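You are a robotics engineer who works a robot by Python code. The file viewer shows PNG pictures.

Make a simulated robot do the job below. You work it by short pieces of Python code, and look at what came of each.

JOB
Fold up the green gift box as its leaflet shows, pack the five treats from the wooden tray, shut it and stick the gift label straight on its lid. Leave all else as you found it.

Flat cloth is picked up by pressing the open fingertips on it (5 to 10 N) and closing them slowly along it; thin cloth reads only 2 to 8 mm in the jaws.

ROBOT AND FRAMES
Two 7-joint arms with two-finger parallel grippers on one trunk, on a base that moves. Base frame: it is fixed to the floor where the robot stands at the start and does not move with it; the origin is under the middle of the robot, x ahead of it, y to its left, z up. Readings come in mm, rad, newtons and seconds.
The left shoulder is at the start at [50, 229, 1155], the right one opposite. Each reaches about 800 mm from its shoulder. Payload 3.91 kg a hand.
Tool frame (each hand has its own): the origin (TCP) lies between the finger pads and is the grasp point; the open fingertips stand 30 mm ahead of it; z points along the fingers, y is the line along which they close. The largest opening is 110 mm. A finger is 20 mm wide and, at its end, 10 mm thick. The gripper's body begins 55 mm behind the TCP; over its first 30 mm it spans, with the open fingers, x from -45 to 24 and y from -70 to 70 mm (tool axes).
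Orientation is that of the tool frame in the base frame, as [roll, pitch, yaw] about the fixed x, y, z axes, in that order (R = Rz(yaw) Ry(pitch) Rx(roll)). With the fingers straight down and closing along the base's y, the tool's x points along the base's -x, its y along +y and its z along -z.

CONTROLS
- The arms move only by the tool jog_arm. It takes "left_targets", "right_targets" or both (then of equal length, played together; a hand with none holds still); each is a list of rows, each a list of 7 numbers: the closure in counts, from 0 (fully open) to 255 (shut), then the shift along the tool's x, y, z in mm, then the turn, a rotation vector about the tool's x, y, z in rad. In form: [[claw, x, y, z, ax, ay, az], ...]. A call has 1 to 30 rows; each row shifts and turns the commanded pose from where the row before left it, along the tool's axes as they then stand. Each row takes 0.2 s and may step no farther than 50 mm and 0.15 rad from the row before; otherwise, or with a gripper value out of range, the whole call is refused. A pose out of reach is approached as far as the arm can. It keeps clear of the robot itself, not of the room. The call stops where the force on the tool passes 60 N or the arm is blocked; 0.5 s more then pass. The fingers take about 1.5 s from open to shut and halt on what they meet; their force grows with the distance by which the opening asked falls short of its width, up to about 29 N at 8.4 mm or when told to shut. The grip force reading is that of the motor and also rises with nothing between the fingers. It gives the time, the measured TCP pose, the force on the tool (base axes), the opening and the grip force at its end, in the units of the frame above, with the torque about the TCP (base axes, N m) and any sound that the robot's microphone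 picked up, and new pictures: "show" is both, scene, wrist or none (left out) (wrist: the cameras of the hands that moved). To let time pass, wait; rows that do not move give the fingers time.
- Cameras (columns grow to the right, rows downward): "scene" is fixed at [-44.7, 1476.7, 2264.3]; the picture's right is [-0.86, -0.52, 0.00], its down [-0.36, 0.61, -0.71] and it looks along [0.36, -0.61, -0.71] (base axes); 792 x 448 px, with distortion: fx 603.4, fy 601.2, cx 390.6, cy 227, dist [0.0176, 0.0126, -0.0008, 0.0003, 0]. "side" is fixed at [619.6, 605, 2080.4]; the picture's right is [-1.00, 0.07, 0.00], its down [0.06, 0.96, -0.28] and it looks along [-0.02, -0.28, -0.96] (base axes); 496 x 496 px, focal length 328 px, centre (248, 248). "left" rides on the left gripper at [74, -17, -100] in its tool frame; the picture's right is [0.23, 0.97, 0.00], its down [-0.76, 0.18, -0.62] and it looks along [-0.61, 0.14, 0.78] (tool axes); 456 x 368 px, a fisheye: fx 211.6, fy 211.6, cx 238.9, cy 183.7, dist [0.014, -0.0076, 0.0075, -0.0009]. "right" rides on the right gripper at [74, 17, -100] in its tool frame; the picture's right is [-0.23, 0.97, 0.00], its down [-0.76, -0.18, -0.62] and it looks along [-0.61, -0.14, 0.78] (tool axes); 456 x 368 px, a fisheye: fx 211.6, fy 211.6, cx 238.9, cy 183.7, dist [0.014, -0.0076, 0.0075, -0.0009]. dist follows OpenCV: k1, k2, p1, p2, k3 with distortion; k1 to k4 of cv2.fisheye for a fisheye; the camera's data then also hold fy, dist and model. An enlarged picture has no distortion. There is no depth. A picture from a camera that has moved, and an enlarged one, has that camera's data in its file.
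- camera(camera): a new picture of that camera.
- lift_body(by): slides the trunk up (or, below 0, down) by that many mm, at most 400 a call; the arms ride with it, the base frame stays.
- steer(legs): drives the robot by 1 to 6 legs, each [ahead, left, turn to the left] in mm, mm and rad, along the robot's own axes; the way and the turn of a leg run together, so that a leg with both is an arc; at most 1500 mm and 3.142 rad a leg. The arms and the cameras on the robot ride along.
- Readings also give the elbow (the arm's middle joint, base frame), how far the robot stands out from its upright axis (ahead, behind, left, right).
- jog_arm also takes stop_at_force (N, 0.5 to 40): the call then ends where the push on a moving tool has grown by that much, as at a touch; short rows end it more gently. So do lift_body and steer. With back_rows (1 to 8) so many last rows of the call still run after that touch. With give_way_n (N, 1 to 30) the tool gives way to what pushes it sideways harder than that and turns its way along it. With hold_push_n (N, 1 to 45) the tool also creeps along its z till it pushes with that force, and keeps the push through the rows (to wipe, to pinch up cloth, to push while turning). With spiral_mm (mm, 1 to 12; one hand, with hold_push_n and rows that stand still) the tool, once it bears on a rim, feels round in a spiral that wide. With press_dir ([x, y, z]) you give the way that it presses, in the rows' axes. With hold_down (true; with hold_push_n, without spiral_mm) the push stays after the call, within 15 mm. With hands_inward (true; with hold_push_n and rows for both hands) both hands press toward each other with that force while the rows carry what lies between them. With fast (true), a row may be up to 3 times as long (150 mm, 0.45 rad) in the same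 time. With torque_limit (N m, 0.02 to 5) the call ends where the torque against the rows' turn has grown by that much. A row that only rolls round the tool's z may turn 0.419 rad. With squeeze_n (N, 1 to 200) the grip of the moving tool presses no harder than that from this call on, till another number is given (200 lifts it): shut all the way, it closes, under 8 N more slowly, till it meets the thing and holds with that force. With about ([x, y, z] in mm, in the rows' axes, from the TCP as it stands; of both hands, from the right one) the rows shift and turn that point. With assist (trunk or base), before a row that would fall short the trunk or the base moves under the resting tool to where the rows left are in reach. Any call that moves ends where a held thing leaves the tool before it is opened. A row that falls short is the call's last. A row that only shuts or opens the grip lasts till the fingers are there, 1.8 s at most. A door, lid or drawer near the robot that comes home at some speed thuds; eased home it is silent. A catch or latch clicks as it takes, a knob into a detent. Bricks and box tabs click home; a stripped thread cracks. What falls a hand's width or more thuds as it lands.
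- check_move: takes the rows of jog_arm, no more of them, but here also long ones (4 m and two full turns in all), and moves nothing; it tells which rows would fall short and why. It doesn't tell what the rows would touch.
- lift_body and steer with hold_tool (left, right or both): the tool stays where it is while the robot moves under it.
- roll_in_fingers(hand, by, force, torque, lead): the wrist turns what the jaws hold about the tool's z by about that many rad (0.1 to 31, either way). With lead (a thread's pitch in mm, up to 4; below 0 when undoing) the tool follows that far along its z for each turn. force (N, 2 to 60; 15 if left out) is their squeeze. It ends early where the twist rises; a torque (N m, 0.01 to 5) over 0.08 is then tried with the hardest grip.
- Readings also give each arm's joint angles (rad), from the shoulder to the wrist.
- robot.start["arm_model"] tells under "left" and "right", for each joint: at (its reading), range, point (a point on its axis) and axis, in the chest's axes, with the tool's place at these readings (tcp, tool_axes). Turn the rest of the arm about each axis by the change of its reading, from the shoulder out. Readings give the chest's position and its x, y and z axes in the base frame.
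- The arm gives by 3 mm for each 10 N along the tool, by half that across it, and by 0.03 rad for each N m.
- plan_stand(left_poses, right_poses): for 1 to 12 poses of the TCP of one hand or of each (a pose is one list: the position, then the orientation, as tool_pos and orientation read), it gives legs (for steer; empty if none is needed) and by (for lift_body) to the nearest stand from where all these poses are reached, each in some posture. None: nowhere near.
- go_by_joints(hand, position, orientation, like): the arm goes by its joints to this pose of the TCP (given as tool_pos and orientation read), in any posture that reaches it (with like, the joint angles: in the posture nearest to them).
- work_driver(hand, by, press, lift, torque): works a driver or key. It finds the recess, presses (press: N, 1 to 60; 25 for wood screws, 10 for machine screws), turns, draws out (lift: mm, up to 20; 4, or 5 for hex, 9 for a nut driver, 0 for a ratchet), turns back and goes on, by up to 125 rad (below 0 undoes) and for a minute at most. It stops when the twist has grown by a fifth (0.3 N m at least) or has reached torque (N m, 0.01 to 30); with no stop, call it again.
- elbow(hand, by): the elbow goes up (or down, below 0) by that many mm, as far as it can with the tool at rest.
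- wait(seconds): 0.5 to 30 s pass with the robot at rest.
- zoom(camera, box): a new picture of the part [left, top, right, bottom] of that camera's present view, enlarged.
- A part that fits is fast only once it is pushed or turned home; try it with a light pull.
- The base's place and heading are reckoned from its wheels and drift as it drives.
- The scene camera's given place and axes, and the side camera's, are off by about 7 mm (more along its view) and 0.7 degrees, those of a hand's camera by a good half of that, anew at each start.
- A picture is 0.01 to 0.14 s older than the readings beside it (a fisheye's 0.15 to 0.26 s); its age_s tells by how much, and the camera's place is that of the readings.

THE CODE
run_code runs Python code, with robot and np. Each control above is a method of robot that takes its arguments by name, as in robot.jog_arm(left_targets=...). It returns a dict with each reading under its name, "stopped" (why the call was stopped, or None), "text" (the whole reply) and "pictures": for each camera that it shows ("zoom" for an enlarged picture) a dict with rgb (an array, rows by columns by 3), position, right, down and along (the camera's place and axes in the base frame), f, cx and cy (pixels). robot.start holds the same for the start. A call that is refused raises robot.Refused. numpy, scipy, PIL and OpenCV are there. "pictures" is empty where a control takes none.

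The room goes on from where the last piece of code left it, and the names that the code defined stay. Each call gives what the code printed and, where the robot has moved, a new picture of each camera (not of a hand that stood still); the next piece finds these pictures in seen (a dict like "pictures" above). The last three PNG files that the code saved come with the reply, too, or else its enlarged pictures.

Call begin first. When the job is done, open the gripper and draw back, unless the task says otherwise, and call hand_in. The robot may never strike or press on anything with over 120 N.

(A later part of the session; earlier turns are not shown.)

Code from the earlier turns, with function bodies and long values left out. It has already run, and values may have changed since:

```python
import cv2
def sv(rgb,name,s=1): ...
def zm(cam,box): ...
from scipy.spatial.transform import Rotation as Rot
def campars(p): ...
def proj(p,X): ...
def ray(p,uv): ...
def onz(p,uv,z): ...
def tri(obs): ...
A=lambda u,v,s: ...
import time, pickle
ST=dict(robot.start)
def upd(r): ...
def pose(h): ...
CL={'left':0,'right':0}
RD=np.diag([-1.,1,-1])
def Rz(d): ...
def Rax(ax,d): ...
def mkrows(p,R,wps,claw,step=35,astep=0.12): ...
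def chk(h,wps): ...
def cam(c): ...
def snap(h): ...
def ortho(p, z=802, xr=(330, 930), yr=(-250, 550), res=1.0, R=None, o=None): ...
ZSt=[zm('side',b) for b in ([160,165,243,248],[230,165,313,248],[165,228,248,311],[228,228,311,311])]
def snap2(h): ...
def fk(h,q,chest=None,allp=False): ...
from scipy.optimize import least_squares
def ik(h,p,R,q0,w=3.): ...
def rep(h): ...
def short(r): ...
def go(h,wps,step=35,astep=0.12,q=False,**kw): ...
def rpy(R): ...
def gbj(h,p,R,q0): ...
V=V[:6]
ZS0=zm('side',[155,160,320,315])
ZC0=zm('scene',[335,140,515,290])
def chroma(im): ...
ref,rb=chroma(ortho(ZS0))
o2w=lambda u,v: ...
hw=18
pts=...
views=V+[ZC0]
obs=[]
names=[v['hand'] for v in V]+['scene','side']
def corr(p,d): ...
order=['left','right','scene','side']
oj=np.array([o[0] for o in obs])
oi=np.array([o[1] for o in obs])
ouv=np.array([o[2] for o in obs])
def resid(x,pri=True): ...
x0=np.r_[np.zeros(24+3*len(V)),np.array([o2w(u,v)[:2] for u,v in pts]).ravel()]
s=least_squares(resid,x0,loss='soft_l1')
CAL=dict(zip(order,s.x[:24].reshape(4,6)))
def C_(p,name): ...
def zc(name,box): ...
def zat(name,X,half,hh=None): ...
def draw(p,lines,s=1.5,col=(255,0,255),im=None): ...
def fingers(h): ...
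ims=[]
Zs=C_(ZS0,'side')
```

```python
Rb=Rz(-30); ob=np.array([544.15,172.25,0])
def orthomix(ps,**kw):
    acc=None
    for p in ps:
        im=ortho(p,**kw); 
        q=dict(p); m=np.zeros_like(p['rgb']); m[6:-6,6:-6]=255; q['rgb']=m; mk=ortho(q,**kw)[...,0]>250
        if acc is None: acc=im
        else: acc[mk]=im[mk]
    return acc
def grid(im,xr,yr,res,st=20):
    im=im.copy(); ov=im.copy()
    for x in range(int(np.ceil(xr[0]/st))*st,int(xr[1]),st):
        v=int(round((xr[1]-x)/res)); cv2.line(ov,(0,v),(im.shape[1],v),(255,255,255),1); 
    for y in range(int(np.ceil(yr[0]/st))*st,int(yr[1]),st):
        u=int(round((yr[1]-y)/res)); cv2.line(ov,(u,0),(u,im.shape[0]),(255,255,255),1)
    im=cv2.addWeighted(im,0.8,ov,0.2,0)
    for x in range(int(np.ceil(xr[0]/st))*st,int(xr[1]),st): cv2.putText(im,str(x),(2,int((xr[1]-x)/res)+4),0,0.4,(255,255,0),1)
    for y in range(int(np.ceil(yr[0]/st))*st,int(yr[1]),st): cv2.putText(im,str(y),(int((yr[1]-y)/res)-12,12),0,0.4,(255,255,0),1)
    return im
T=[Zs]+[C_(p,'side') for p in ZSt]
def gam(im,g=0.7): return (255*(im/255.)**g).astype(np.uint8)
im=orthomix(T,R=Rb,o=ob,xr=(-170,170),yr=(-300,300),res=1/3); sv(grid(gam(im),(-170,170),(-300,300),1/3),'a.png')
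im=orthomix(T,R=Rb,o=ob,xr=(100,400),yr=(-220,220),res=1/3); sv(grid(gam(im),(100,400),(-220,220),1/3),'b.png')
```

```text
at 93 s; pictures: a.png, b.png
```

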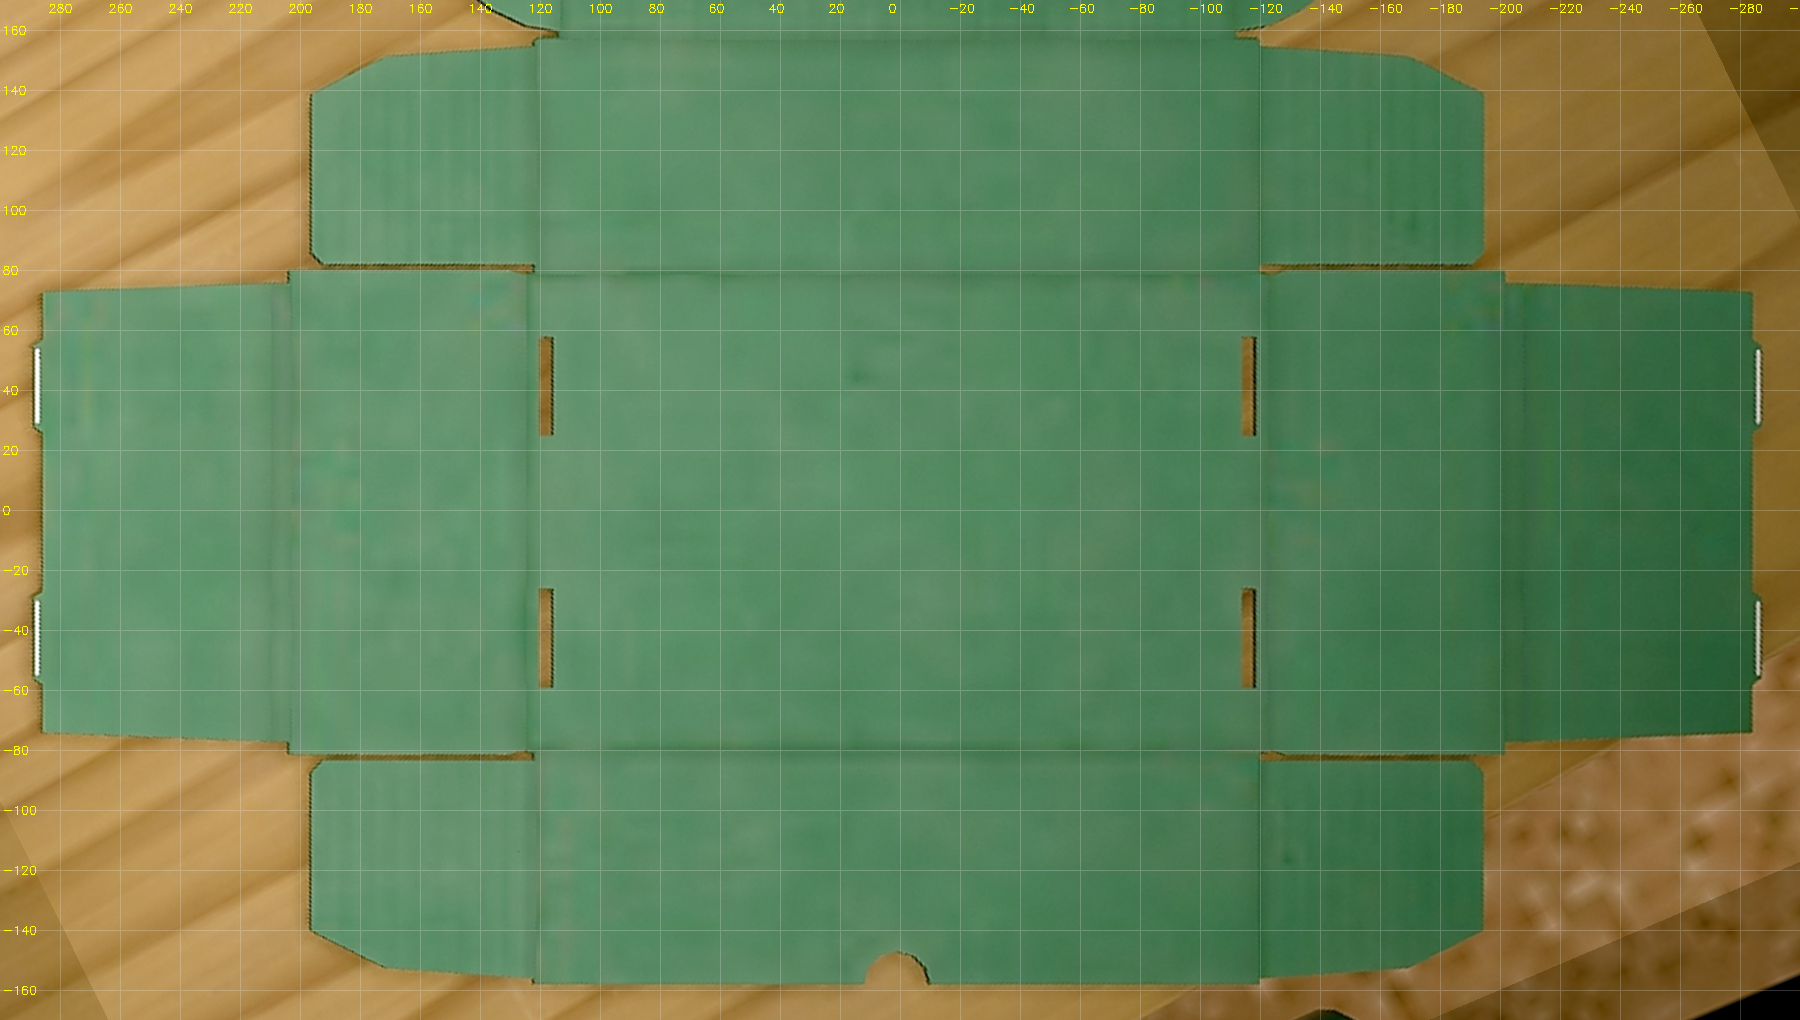

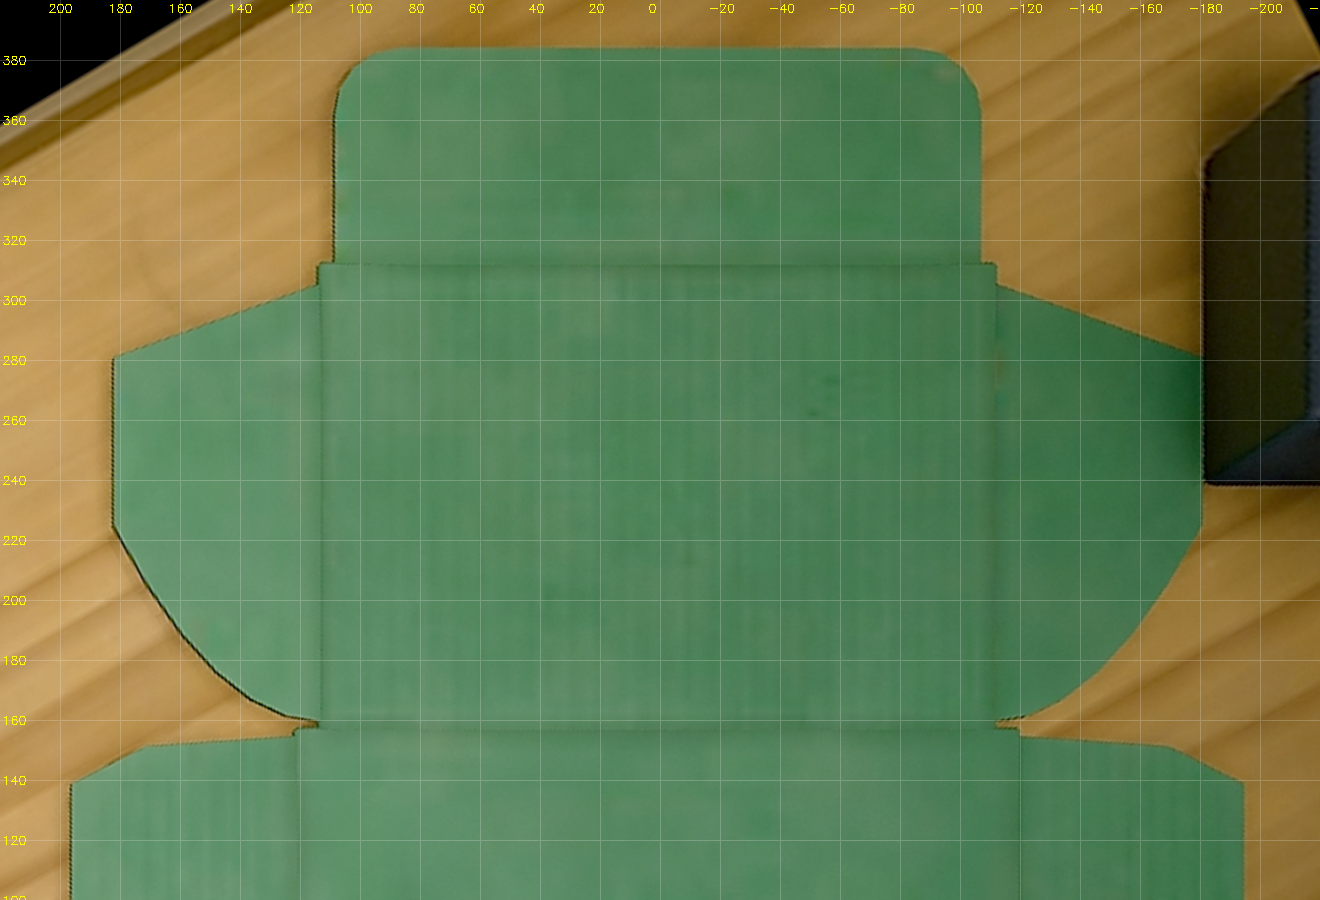

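```python
def Rx(d): return Rax([1,0,0],d)
def Ry(d): return Rax([0,1,0],d)
HX,HY=79.3,123.3
def mir(P,sx,sy): return [(x*sx,y*sy) for x,y in P]
ear=[(82.3,120.3),(82.3,191),(86,195),(139,195),(151.5,171),(155,120.3)]
PAN={'base':(None,None,None,[(-HX,-HY),(-HX,HY),(HX,HY),(HX,-HY)])}
PAN['F']=('base',(-HX,0),(0,1),[(-HX,120.5),(-157.2,120.5),(-157.2,11),(-150,8),(-147,0),(-150,-8),(-157.2,-11),(-157.2,-120.5),(-HX,-120.5)])
PAN['B']=('base',(HX,0),(0,-1),[(HX,120.5),(157.7,120.5),(157.7,-120.5),(HX,-120.5)])
PAN['lid']=('B',(157.7,0),(0,-1),[(157.7,112.5),(312.5,112.5),(312.5,-112.5),(157.7,-112.5)])
PAN['tuck']=('lid',(312.5,0),(0,-1),[(312.5,108),(362,108),(378,101),(384.5,85),(384.5,-85),(378,-101),(362,-108),(312.5,-108)])
for n,sy in(('L',1),('R',-1)):
    PAN['eF'+n]=('F',(0,120.3*sy),(sy,0),mir(ear,-1,sy))
    PAN['eB'+n]=('B',(0,120.3*sy),(sy,0),mir(ear,1,sy))
    PAN['d'+n]=('lid',(0,112*sy),(sy,0),mir([(160,112.5),(162,123),(168,136),(177,148),(190,159),(206,170),(225,181.5),(281,181.5),(305.5,112.5)],1,sy))
    PAN['o'+n]=('base',(0,HY*sy),(sy,0),mir([(80.5,HY),(80.5,202.3),(-80.5,202.3),(-80.5,HY)],1,sy))
    PAN['r'+n]=('o'+n,(0,202.3*sy),(sy,0),mir([(76.7,202.3),(76.7,208.7),(-76.7,208.7),(-76.7,202.3)],1,sy))
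    PAN['i'+n]=('r'+n,(0,208.7*sy),(sy,0),mir([(76.7,208.7),(73.5,285),(57,285),(55,288),(29,288),(27,285),(-27,285),(-29,288),(-55,288),(-57,285),(-73.5,285),(-76.7,208.7)],1,sy))
BX={'x':543.9,'y':173.4,'z':801.,'yaw':-30.}; BX.update({k:0. for k in PAN if k!='base'})
def ptf(k,B=None):
    B=B or BX
    if k=='base': return Rz(B['yaw']),np.array([B['x'],B['y'],B['z']])
    par,hp,ax,_=PAN[k]; R,t=ptf(par,B); Rk=Rax([ax[0],ax[1],0],B[k]); hp=np.array([hp[0],hp[1],0.])
    return R@Rk,t+R@(hp-Rk@hp)
def pw(k,P,B=None):
    R,t=ptf(k,B); P=np.array(P,float)
    if P.shape[-1]==2: P=np.concatenate([P,np.zeros(P.shape[:-1]+(1,))],-1)
    return P@R.T+t
def blines(B=None,keys=None):
    L=[pw(k,PAN[k][3]+PAN[k][3][:1],B) for k in (keys or PAN)]
    if not keys:
      for sx in(1,-1):
        for sy in(1,-1): L.append(pw('base',mir([(25.5,115),(58.5,115),(58.5,119.3),(25.5,119.3),(25.5,115)],sx,sy),B))
    return L
def bw(x,y,z=0): return np.array([BX['x'],BX['y'],800.])+Rz(BX['yaw'])@np.array([x,y,z],float)
def W2C(w): return int(round(255*(1-w/110)))
Rh=Rz(-30)@RD
go('right',[(bw(30,-40,150),Rh,W2C(80)),(bw(30,-40,45),Rh)])
go('right',[(bw(30,-40,25),Rh)],step=4,stop_at_force=3)
z=zc('side',[155,160,320,315]); sv(draw(z,blines(),2),'a.png')
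```

```text
right p [552.9 127.9 846.2] z [0.0, 0.01, -1.0] y [0.5, 0.87, 0.01] F [-0.3  1.1 -1.1] w 79.9 g 0.1 | 
right p [550.7 122.1 832.9] z [0.0, 0.01, -1.0] y [0.5, 0.87, 0.01] F [ 0.3  0.6 -0.3] w 79.9 g 0.3 | stopped in row 6 (right hand): the force on the tool changed by as much as was asked; the commanded pose now lies on the row's line, as far along as the tool got
at 97 s; pictures: scene, right, side, a.png
```

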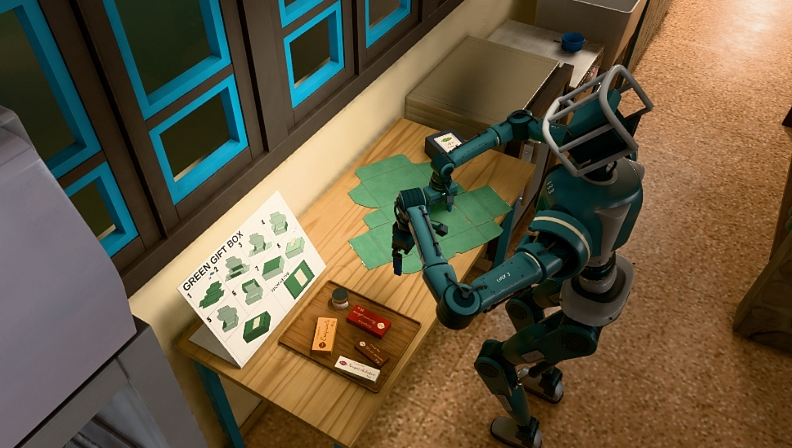

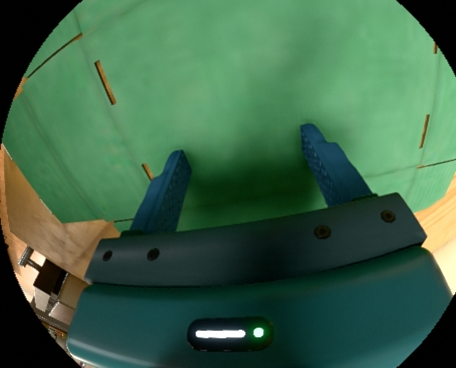

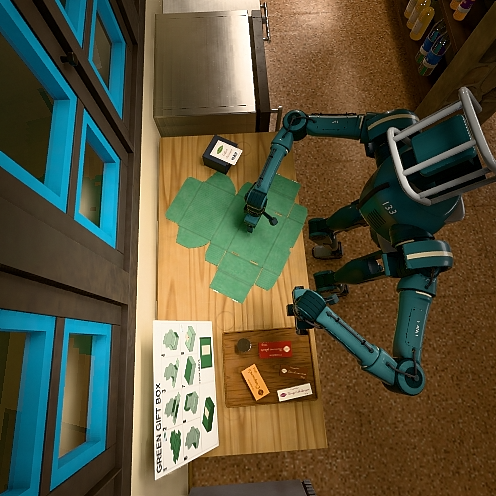

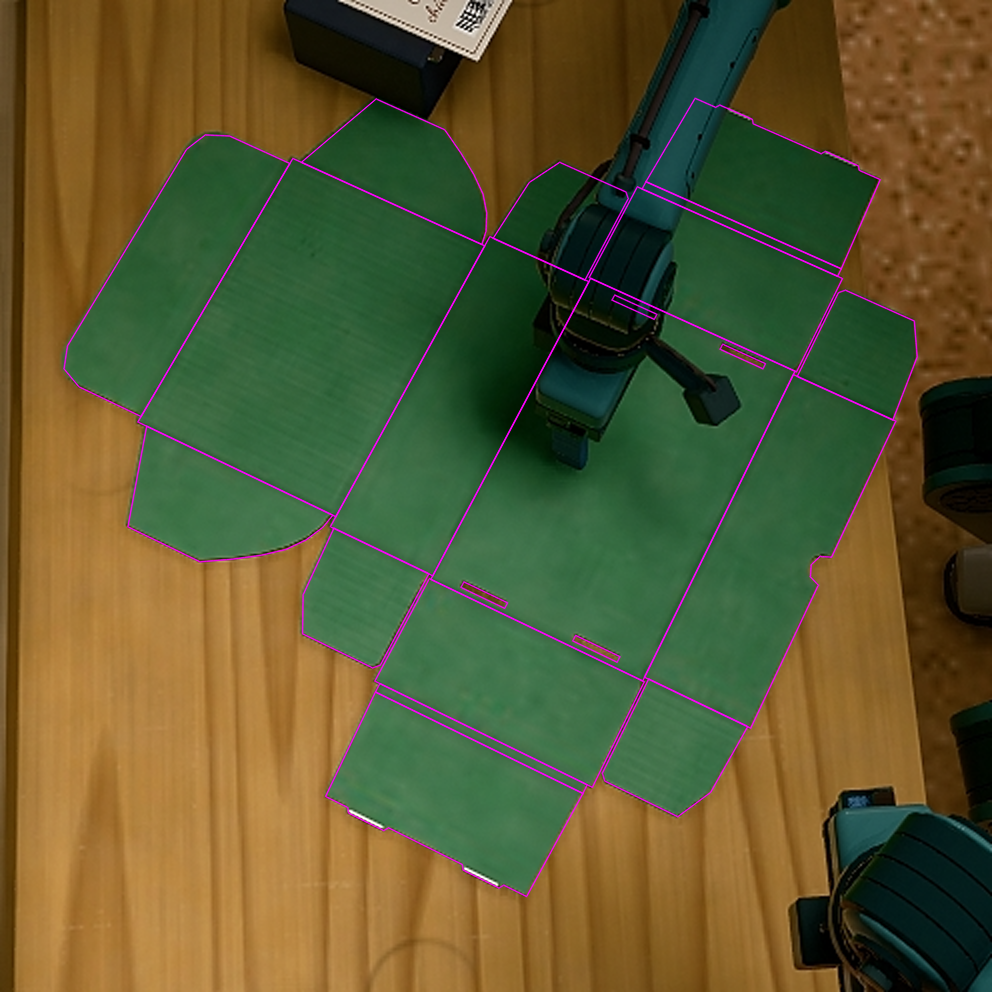

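```python
p,R=pose('right')
d=Rz(-30)@np.array([-15,25,0])
go('right',[(p,R),(p,R),(p,R),(p+d,R)],step=6,hold_push_n=8)
z=zc('side',[155,160,320,315]); sv(draw(z,blines(),2),'a.png')
```

```text
right p [552.1 151.1 833.3] z [0.0, -0.0, -1.0] y [0.5, 0.87, -0.0] F [-1.  -4.3  9.8] w 79.8 g 0.1 |
at 99 s; pictures: scene, right, side, a.png
```

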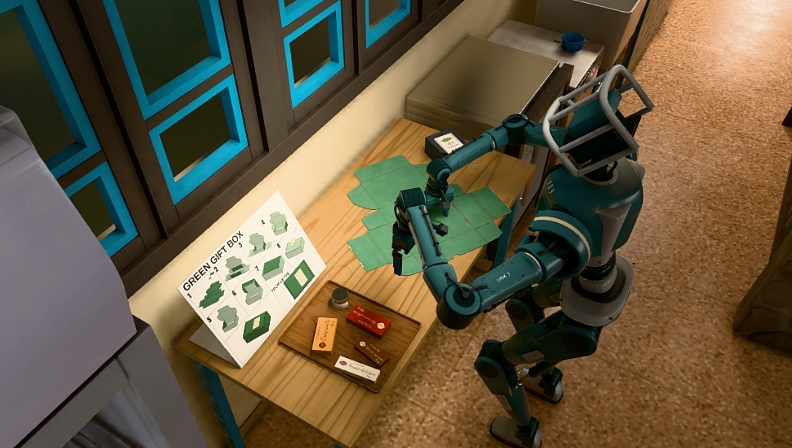

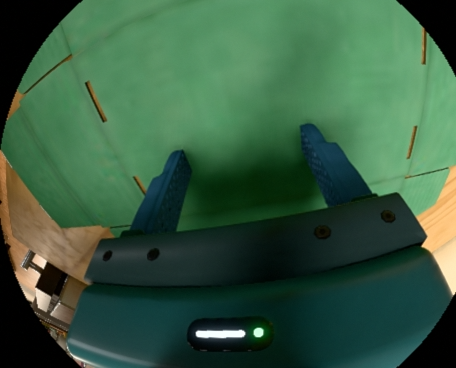

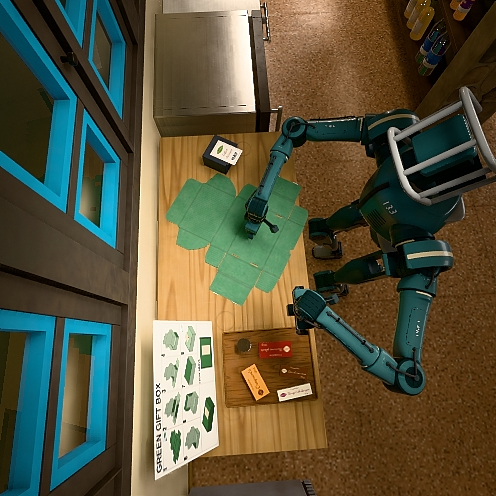

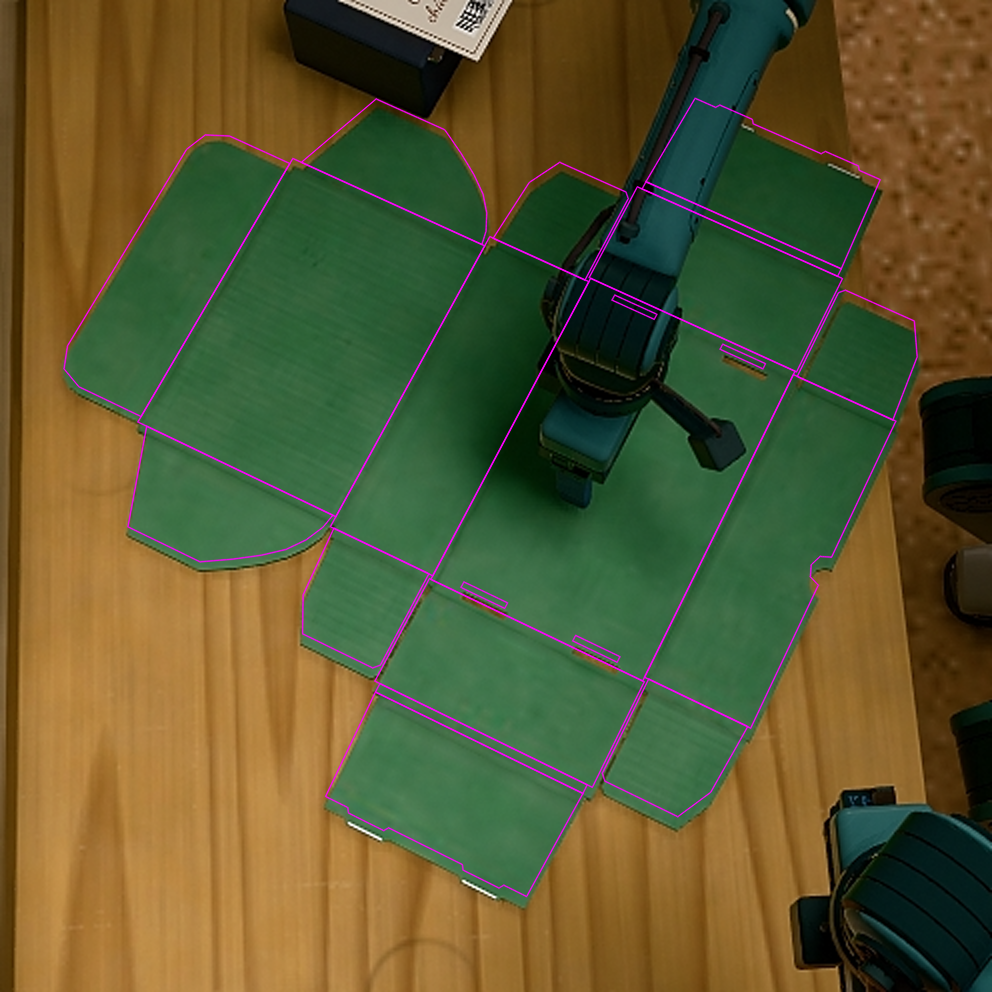

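```python
p,R=pose('right')
go('right',[(p+[-10,15,0],Rz(-22)@RD)],step=4,astep=0.03,hold_push_n=8)
z=zc('side',[155,160,320,315]); sv(draw(z,blines(),2),'a.png')
```

```text
right p [541.5 166.7 832.9] z [-0.0, 0.0, -1.0] y [0.38, 0.93, -0.0] F [ 1.8 -1.9  8.8] w 80.5 g 1.0 |
at 101 s; pictures: scene, right, side, a.png
```

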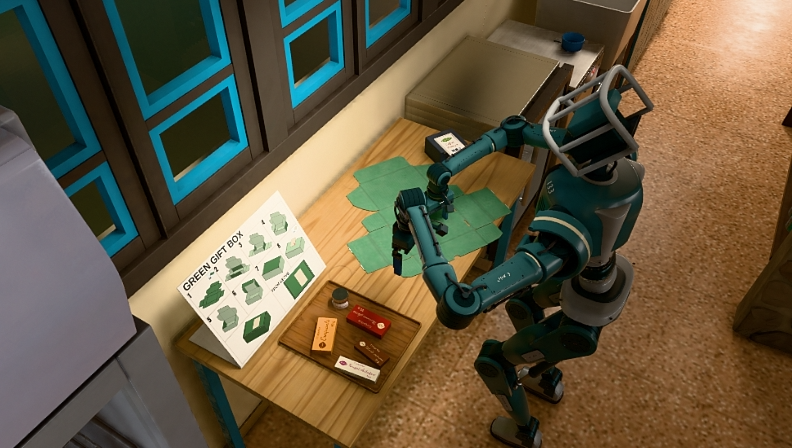

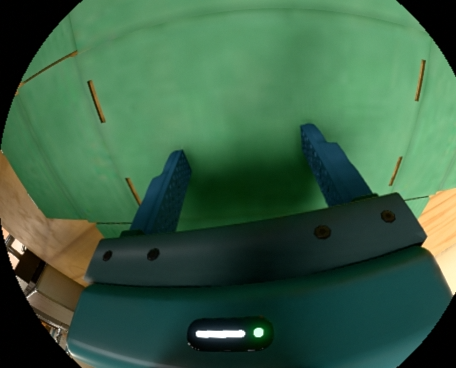

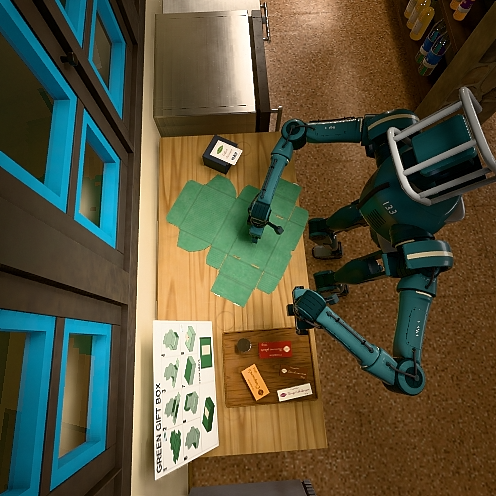

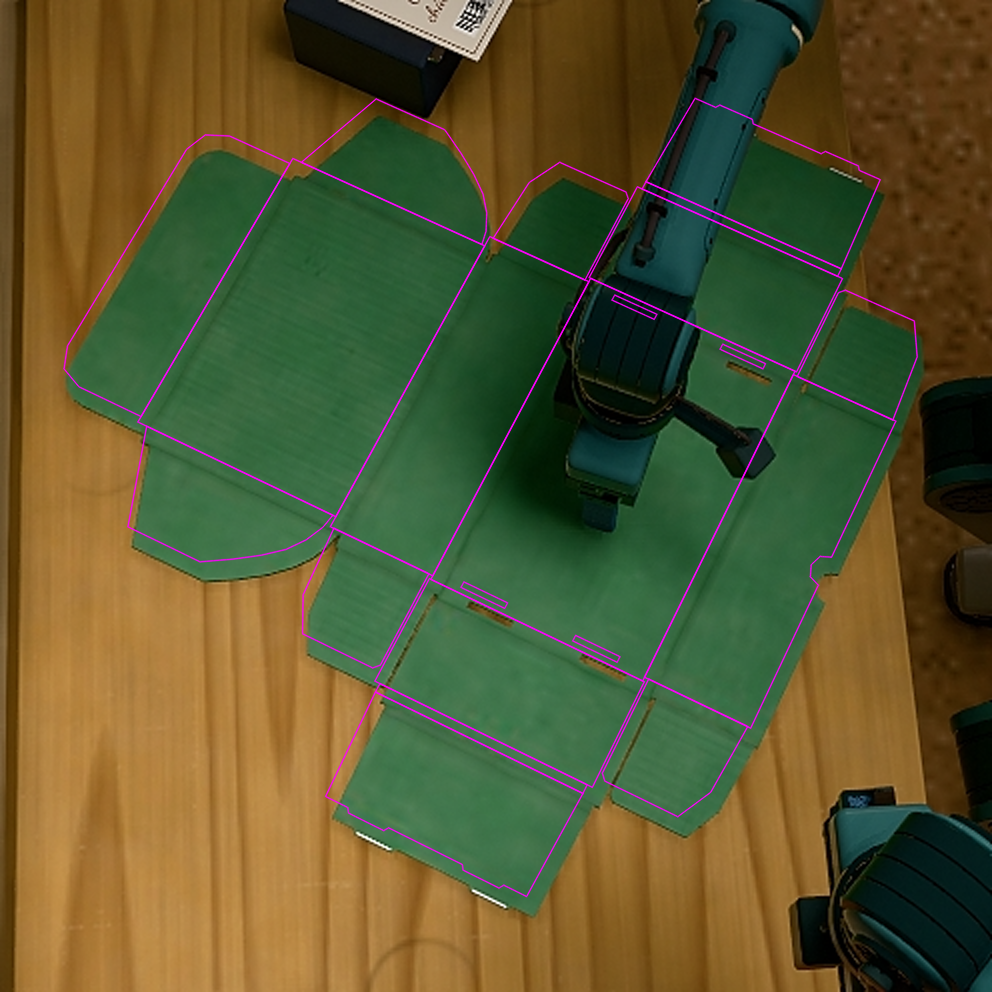

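```python
p,R=pose('right')
go('right',[(p+[0,0,60],R),([480,-80,1000],Rz(-20)@RD)])
from scipy.ndimage import map_coordinates
from scipy.optimize import minimize
from matplotlib.path import Path
```

```text
right p [478.1 -79.6 996.5] z [-0.0, 0.01, -1.0] y [0.34, 0.94, 0.01] F [ 1.   0.6 -0.1] w 79.8 g 0.0 | 
Traceback (most recent call last):
  File "code22", line 6, in <module>
    from matplotlib.path import Path
ModuleNotFoundError: No module named 'matplotlib'
at 103 s; pictures: scene, right, side
```

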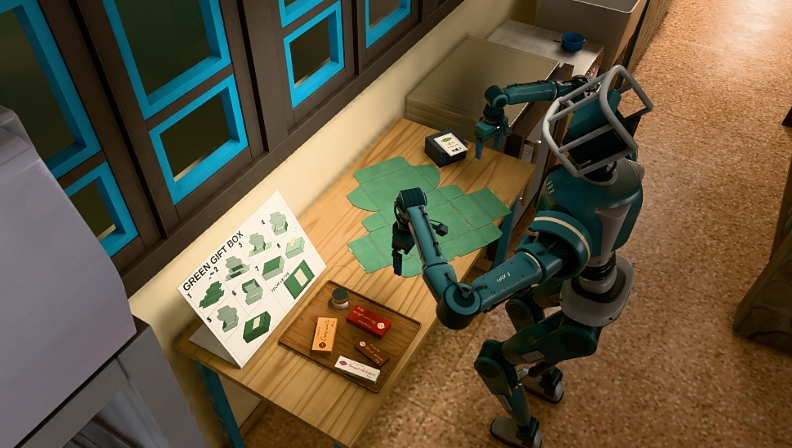

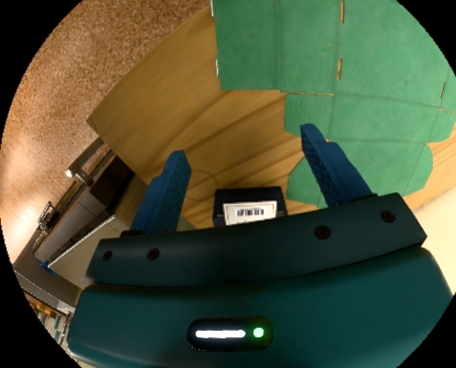

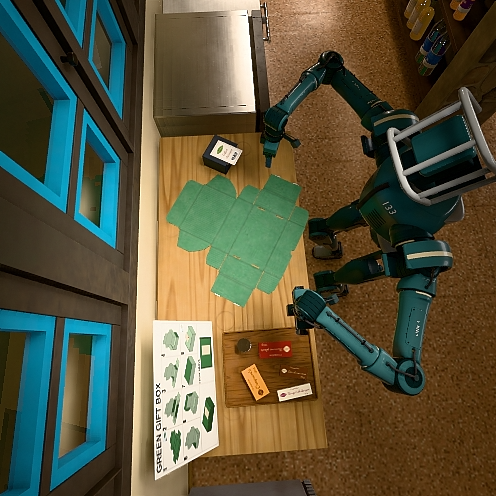

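```python
from scipy.optimize import minimize
def prep(p):
    if 'lab' in p: return p
    f=cv2.GaussianBlur(p['rgb'].astype(np.float32),(0,0),0.7)+2; r,g,b=f[...,0],f[...,1],f[...,2]
    rob=(b>0.80*g)&(r<0.85*g+3)|(f.max(-1)<14)
    green=(g>1.15*r)&(b<=0.80*g)&~rob
    bg=(r>g*1.0)&~rob&(f.max(-1)>25)
    p['lab']=green.astype(np.float32)-bg.astype(np.float32)
    ok=~cv2.dilate(cv2.morphologyEx(rob.astype(np.uint8),cv2.MORPH_OPEN,np.ones((3,3))),np.ones((7,7))).astype(bool)
    ok&=cv2.dilate(green.astype(np.uint8),np.ones((5,5))).astype(bool)
    l=cv2.GaussianBlur(np.log(p['rgb'][...,1].astype(np.float32)+6),(0,0),0.8)
    p['gx']=cv2.Sobel(l,cv2.CV_32F,1,0)/8*ok; p['gy']=cv2.Sobel(l,cv2.CV_32F,0,1)/8*ok
    return p
ES={}
for k,v in PAN.items():
    P=np.array(v[3]+v[3][:1]); a=[];t=[]
    for p0,p1 in zip(P[:-1],P[1:]):
        n=max(1,int(np.linalg.norm(p1-p0)/4)); s_=(np.arange(n)+.5)/n
        a.append(p0+np.outer(s_,p1-p0)); t.append(np.tile((p1-p0)/np.linalg.norm(p1-p0),(n,1)))
    ES[k]=(np.concatenate(a),np.concatenate(t))
def inpoly(Q,P):
    P=np.array(P); x,y=Q[:,0:1],Q[:,1:2]; x0,y0=P[:,0],P[:,1]; x1,y1=np.roll(x0,-1),np.roll(y0,-1)
    return (((y0>y)!=(y1>y))&(x<(x1-x0)*(y-y0)/(y1-y0+1e-9)+x0)).sum(1)%2==1
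def allT(B):
    T={'base':(Rz(B['yaw']),np.array([B['x'],B['y'],B['z']]))}
    for k,(par,hp,ax,_) in PAN.items():
        if k=='base': continue
        R,t=T[par]; Rk=cv2.Rodrigues(np.array([ax[0],ax[1],0.])*np.radians(B[k]))[0]; hp=np.array([hp[0],hp[1],0.]); T[k]=(R@Rk,t+R@(hp-Rk@hp))
    return T
def visible(X,c,T,tol=3):
    vis=np.ones(len(X),bool); D=c-X; L=np.linalg.norm(D,axis=1); D=D/L[:,None]
    for k,(R,t) in T.items():
        Xl=(X-t)@R; Dl=D@R; s_=-Xl[:,2]/(Dl[:,2]+1e-9); m=(s_>tol)&(s_<L)&vis
        if m.any():
            i=np.where(m)[0]; vis[i[inpoly(Xl[i,:2]+s_[i,None]*Dl[i,:2],PAN[k][3])]]=False
    return vis
def score(B,ps,lam=6.):
    T=allT(B); tot=0
    X=np.concatenate([ES[k][0]@T[k][0][:,:2].T+T[k][1] for k in PAN]); Tn=np.concatenate([ES[k][1]@T[k][0][:,:2].T for k in PAN])
    for p in ps:
        prep(p); H,W=p['lab'].shape; m=np.zeros((H,W),np.uint8); c,M=campars(p)
        for k in PAN:
            Q=np.array(PAN[k][3])@T[k][0][:,:2].T+T[k][1]
            if ((Q-c)@M[2]).min()<5: continue
            cv2.fillPoly(m,[np.round(np.clip(proj(p,Q),-2000,3000)*16).astype(np.int32)],255,cv2.LINE_AA,4)
        tot+=float((m*p['lab']).sum())/255
        if lam:
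            v=visible(X,c,T)&((X-c)@M[2]>5); a=proj(p,X[v]); d=proj(p,X[v]+Tn[v])-a; ln=np.linalg.norm(d,axis=1)+1e-6
            gx=map_coordinates(p['gx'],[a[:,1],a[:,0]],order=1); gy=map_coordinates(p['gy'],[a[:,1],a[:,0]],order=1)
            tot+=lam*float((np.minimum(np.abs(gx*d[:,1]-gy*d[:,0])/ln/0.05,1)*np.minimum(ln,3)*4).sum())/4
    return tot
def fit(ps,keys,rng=None,lam=6.,it=2):
    rng=rng or {}
    for k,r in rng.items():
        vs=np.arange(r[0],r[1]+.01,r[2] if len(r)>2 else 2.); sc=[score({**BX,k:v},ps,lam) for v in vs]; BX[k]=float(vs[np.argmax(sc)])
    sc_=np.array([0.3 if k=='yaw' else 1. for k in keys]); x0=np.array([BX[k] for k in keys])
    s=minimize(lambda x:-score({**BX,**dict(zip(keys,x0+x*sc_))},ps,lam),np.zeros(len(keys)),method='Nelder-Mead',options=dict(initial_simplex=np.vstack([np.zeros(len(keys)),2.5*np.eye(len(keys))]),xatol=0.15,fatol=2,maxfev=60*len(keys)))
    BX.update(dict(zip(keys,map(float,x0+s.x*sc_)))); print({k:round(BX[k],1) for k in keys})
from scipy.ndimage import map_coordinates
t0=time.time()
z=zc('side',[155,160,320,315]); BX.update(x=540,y=186)
fit([z],['x','y','yaw']); print(time.time()-t0)
sv(draw(z,blines(),2),'a.png')
```

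```text
{'x': 541.9, 'y': 187.2, 'yaw': -29.7}
1.6009283065795898
at 103 s; pictures: a.png
```

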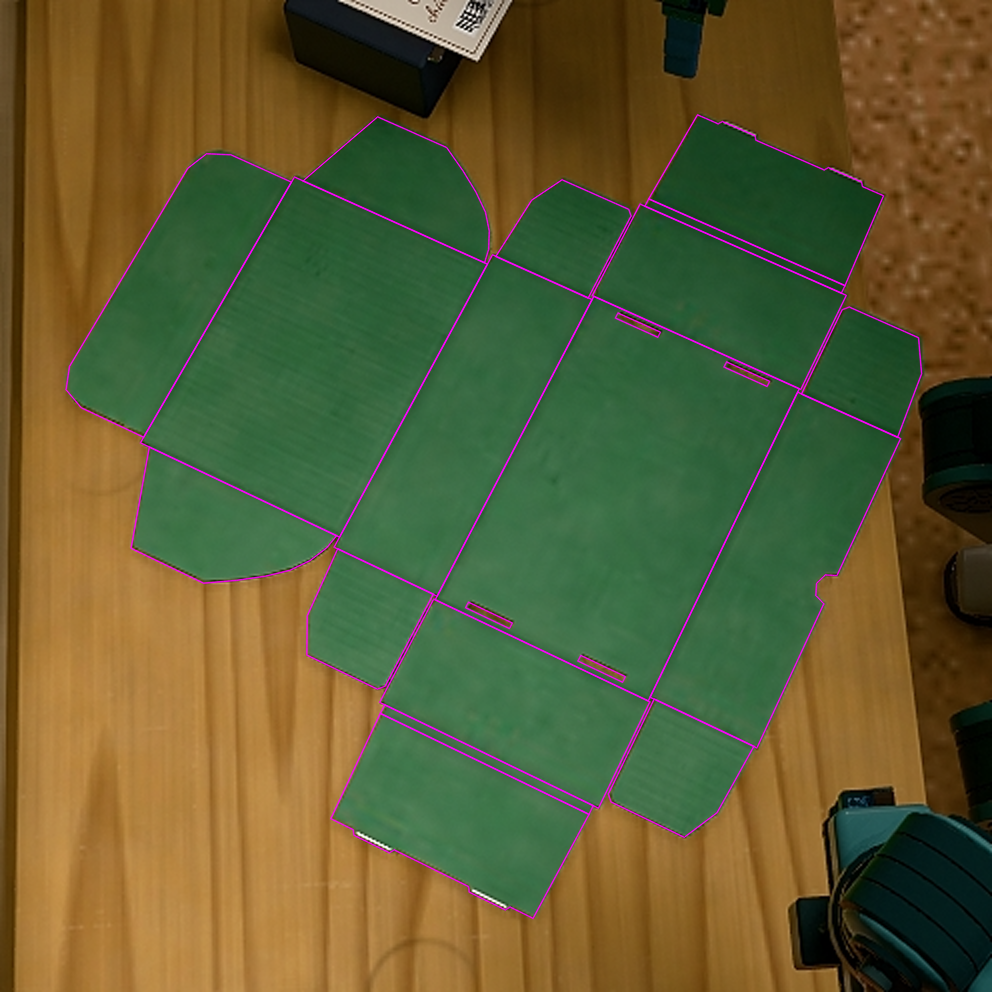

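```python
def hboxes(h,w):
    s_=-1 if h=='left' else 1; a=w/2
    return [((-10,10),(a,a+10),(5,30)),((-10,10),(-a-10,-a),(5,30)),
            ((-10,10),(a,a+17),(-55,5)),((-10,10),(-a-17,-a),(-55,5)),
            ((-24,24),(-70,70),(-110,-55)),((-52,-24),(-22,22),(-105,-65)),
            ((58,92),(s_*17-17,s_*17+17),(-125,-90)),((24,70),(s_*12-10,s_*12+10),(-135,-110)),
            ((-38,38),(-38,38),(-228,-110))]
def boxlines(b):
    (x0,x1),(y0,y1),(z0,z1)=b
    return [[(x0,y0,z),(x1,y0,z),(x1,y1,z),(x0,y1,z),(x0,y0,z)] for z in(z0,z1)]+[[(x,y,z0),(x,y,z1)] for x in(x0,x1) for y in(y0,y1)]
def hlines(h):
    p,R=pose(h); return [np.array(L)@R.T+p for b in hboxes(h,ST[h+'_width']) for L in boxlines(b)]
go('left',[(bw(-100,85,150),Rz(60)@RD)]); upd(robot.wait(seconds=0.5))
p,R=pose('left'); ims=[]
for c,hf in(('scene',55),('side',45)):
    z=zat(c,p+[0,0,90],hf); im=np.vstack([gam(z['rgb'],0.55),draw({**z,'rgb':gam(z['rgb'],0.55)},hlines('left'),1)]); sv(im,c+'.png',1.4)
z=zat('right',p+[0,0,90],70); sv(np.hstack([gam(z['rgb'],0.55),draw({**z,'rgb':gam(z['rgb'],0.55)},hlines('left'),1)]),'a.png',1.5)
```

```text
left p [498.3 310.7 951. ] z [0.0, 0.0, -1.0] y [-0.87, 0.5, 0.0] F [ 0.  -1.5 -0.1] w 110.2 g 0.1 | 
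Traceback (most recent call last):
  File "code24", line 18, in <module>
    z=zat('right',p+[0,0,90],70); sv(np.hstack([gam(z['rgb'],0.55),draw({**z,'rgb':gam(z['rgb'],0.55)},hlines('left'),1)]),'a.png',1.5)
  File "code17", line 8, in zat
    return zc(name,[int(round(x)) for x in b])
  File "code17", line 4, in zc
    def zc(name,box): return C_(zm(name,box),name)
                                ~~^^^^^^^^^^
  File "code2", line 2, in zm
    r=robot.zoom(camera=cam,box=box); return r['pictures']['zoom']
Refused: 525 is not a number from 0 to 456
at 106 s; pictures: scene, left, side, scene.png, side.png
```

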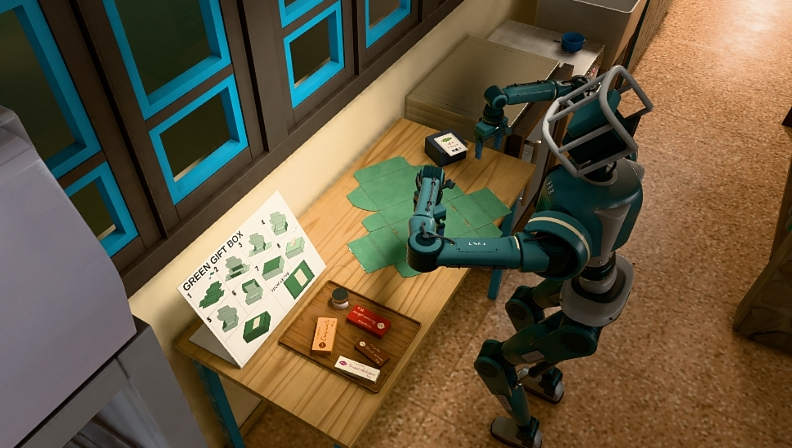

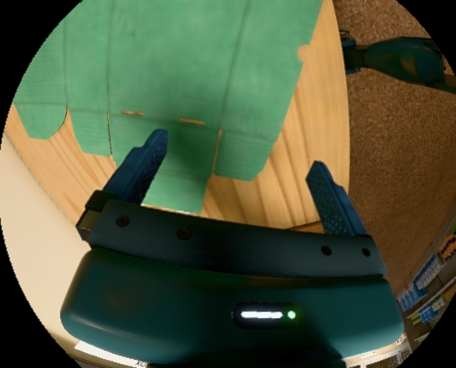

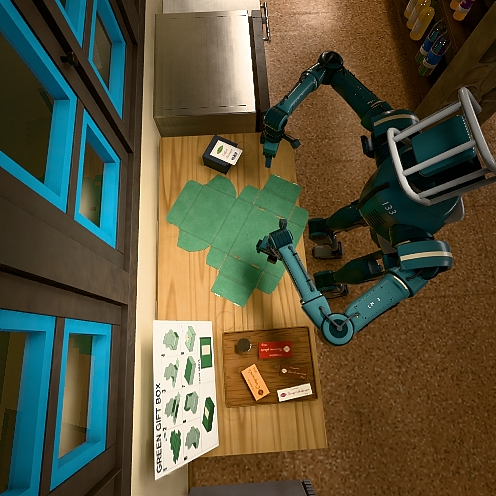

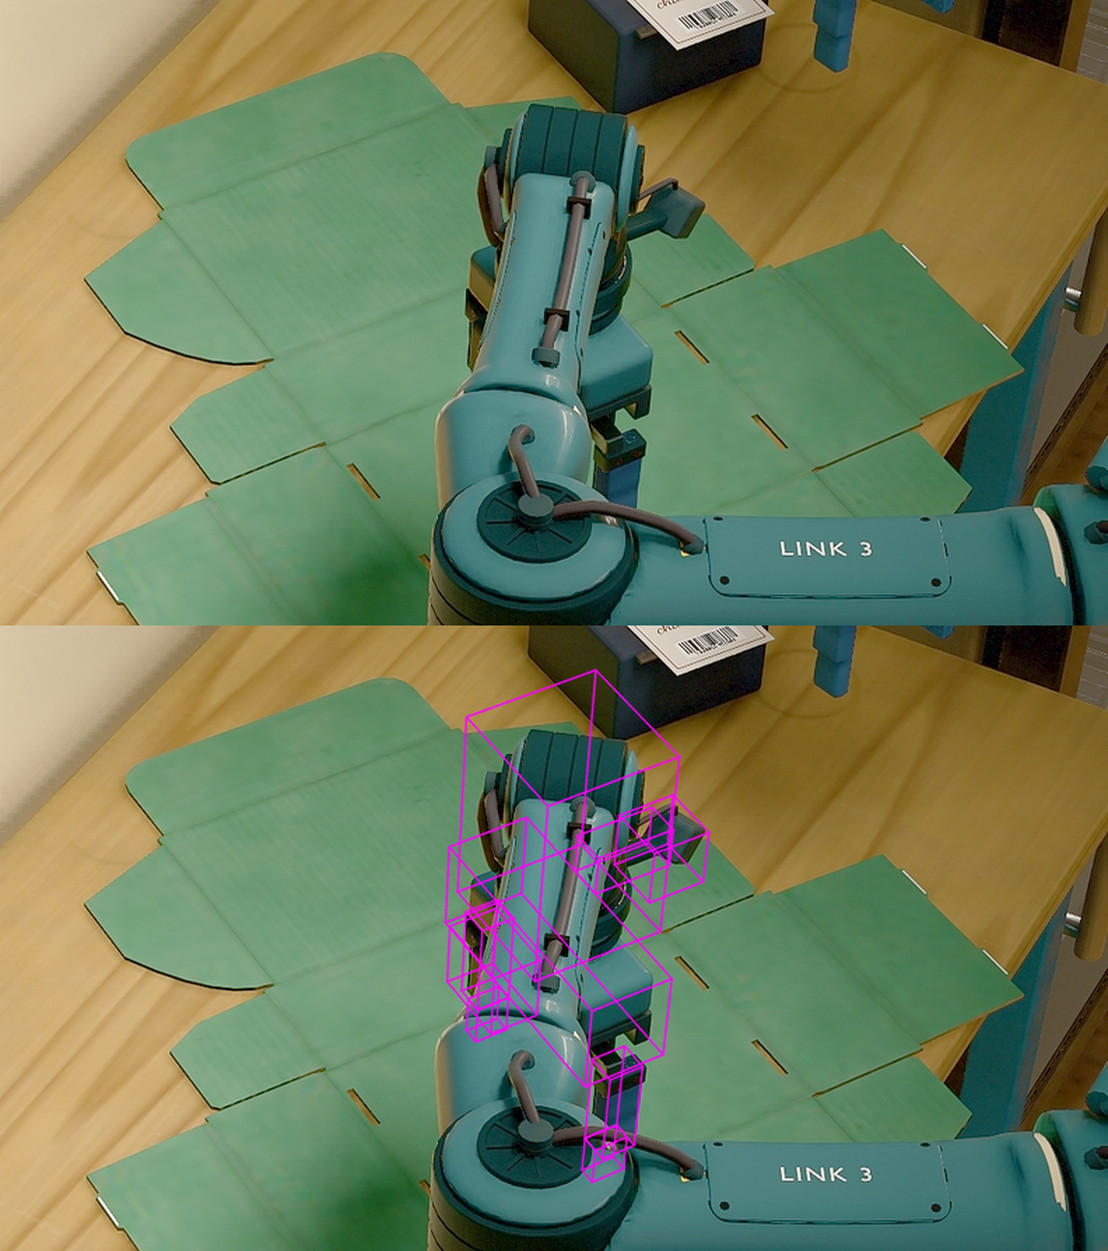

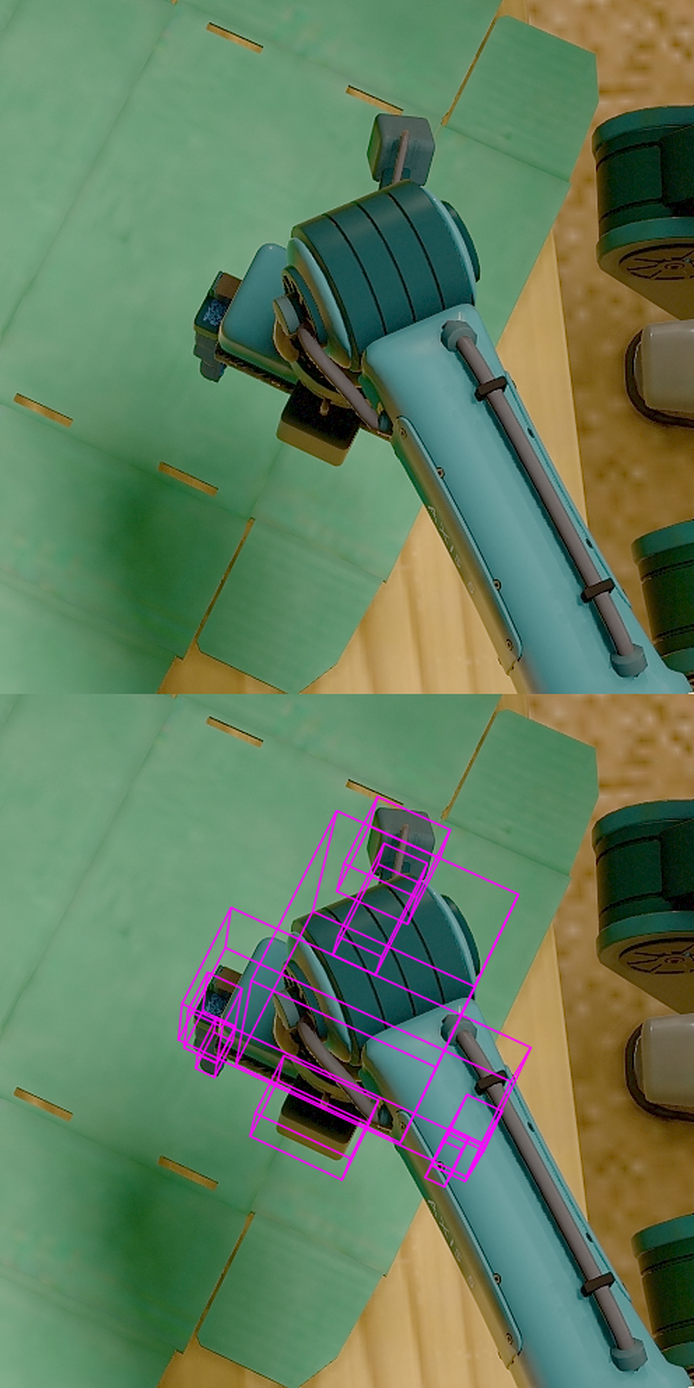

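```python
def zat(name,X,half,hh=None):
    p=C_(cam(name),name); u,v=proj(p,np.array(X,float)); H,W=p['rgb'].shape[:2]; hh=hh or half
    u=np.clip(u,half,W-half); v=np.clip(v,hh,H-hh)
    return zc(name,[int(round(x)) for x in (u-half,v-hh,u+half,v+hh)])
def Rb_(): return Rz(BX['yaw'])
def at(P,R,c): return (np.array(P,float)-R@np.array(c,float),R)
def pt(h,c): p,R=pose(h); return p+R@np.array(c,float)
def wb(P): return Rb_().T@(np.array(P)-np.array([BX['x'],BX['y'],800.]))
def still(h,n=2,claw=None,**kw):
    if claw is not None: CL[h]=claw
    return upd(robot.jog_arm(**{h+'_targets':[[CL[h],0,0,0,0,0,0]]*n},**kw))
def fine(h,P,R,tol=0.8,n=3):
    for i in range(n):
        still(h,1); p,R0=pose(h)
        if np.linalg.norm(p-P)<tol and np.linalg.norm(Rot.from_matrix(R0.T@R).as_rotvec())<0.008: break
        go(h,[(P,R)],q=True)
def hold(h,N):
    p,R=pose(h); go(h,[(p+R[:,2]*25,R)],step=4,stop_at_force=3,q=True)
    still(h,8,hold_push_n=N,hold_down=True); rep(h)
RL=Rb_()@Ry(-5)@Rz(90)@RD; cL=(0,55,30)
go('left',[at(bw(-166,50,60),RL,cL)])
RR=Rb_()@Rz(90)@RD
go('right',[(bw(20,-55,150),RR,W2C(85)),(bw(20,-55,43),RR)]); fine('right',bw(20,-55,43),RR)
hold('right',28)
go('left',[at(bw(-166,50,10),RL,cL)]); fine('left',*at(bw(-166,50,10),RL,cL))
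go('left',[at(bw(-166,50,-5),RL,cL)],step=3,stop_at_force=2.5)
print(wb(pt('left',cL))); rep('right')
z=zat('left',pt('left',cL),40); sv(gam(z['rgb']),'a.png',2)
```

```text
left p [466.1 284.4 894.4] z [0.07, -0.04, -1.0] y [-0.86, 0.5, -0.08] F [-0.1  0.3  0. ] w 110.2 g 0.0 | 
right p [532.9 128.8 843.4] z [0.0, -0.0, -1.0] y [-0.87, 0.49, -0.0] F [ 0.9 -0.3  1.6] w 84.8 g 0.1 | 
right p [532.6 129.8 833.1] z [0.0, -0.0, -1.0] y [-0.87, 0.5, -0.0] F [0.3 0.1 0.9] w 84.8 g 0.0 | stopped in row 5 (right hand): the force on the tool changed by as much as was asked; the commanded pose now lies on the row's line, as far along as the tool got
right p [532.6 129.8 832.8] z [0.0, -0.0, -1.0] y [-0.87, 0.5, -0.0] F [-5.4 -5.2 28.3] w 84.9 g 0.1 | 
left p [470.5 286.1 844.6] z [0.07, -0.05, -1.0] y [-0.86, 0.5, -0.08] F [ 0.5 -0.3  0.6] w 110.2 g 0.1 | 
left p [468.3 286.3 835.8] z [0.08, -0.04, -1.0] y [-0.86, 0.5, -0.09] F [0.5 0.5 0.7] w 110.2 g 0.1 | stopped in row 5 (left hand): the force on the tool changed by as much as was asked; the commanded pose now lies on the row's line, as far along as the tool got
[-165.25   49.74    1.1 ]
right p [532.7 129.8 832.8] z [0.0, -0.0, -1.0] y [-0.87, 0.5, -0.0] F [-4.7 -5.6 27.8] w 84.9 g 0.6 | stopped in row 5 (left hand): the force on the tool changed by as much as was asked; the commanded pose now lies on the row's line, as far along as the tool got
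at 120 s; pictures: scene, right, left, side, a.png
```

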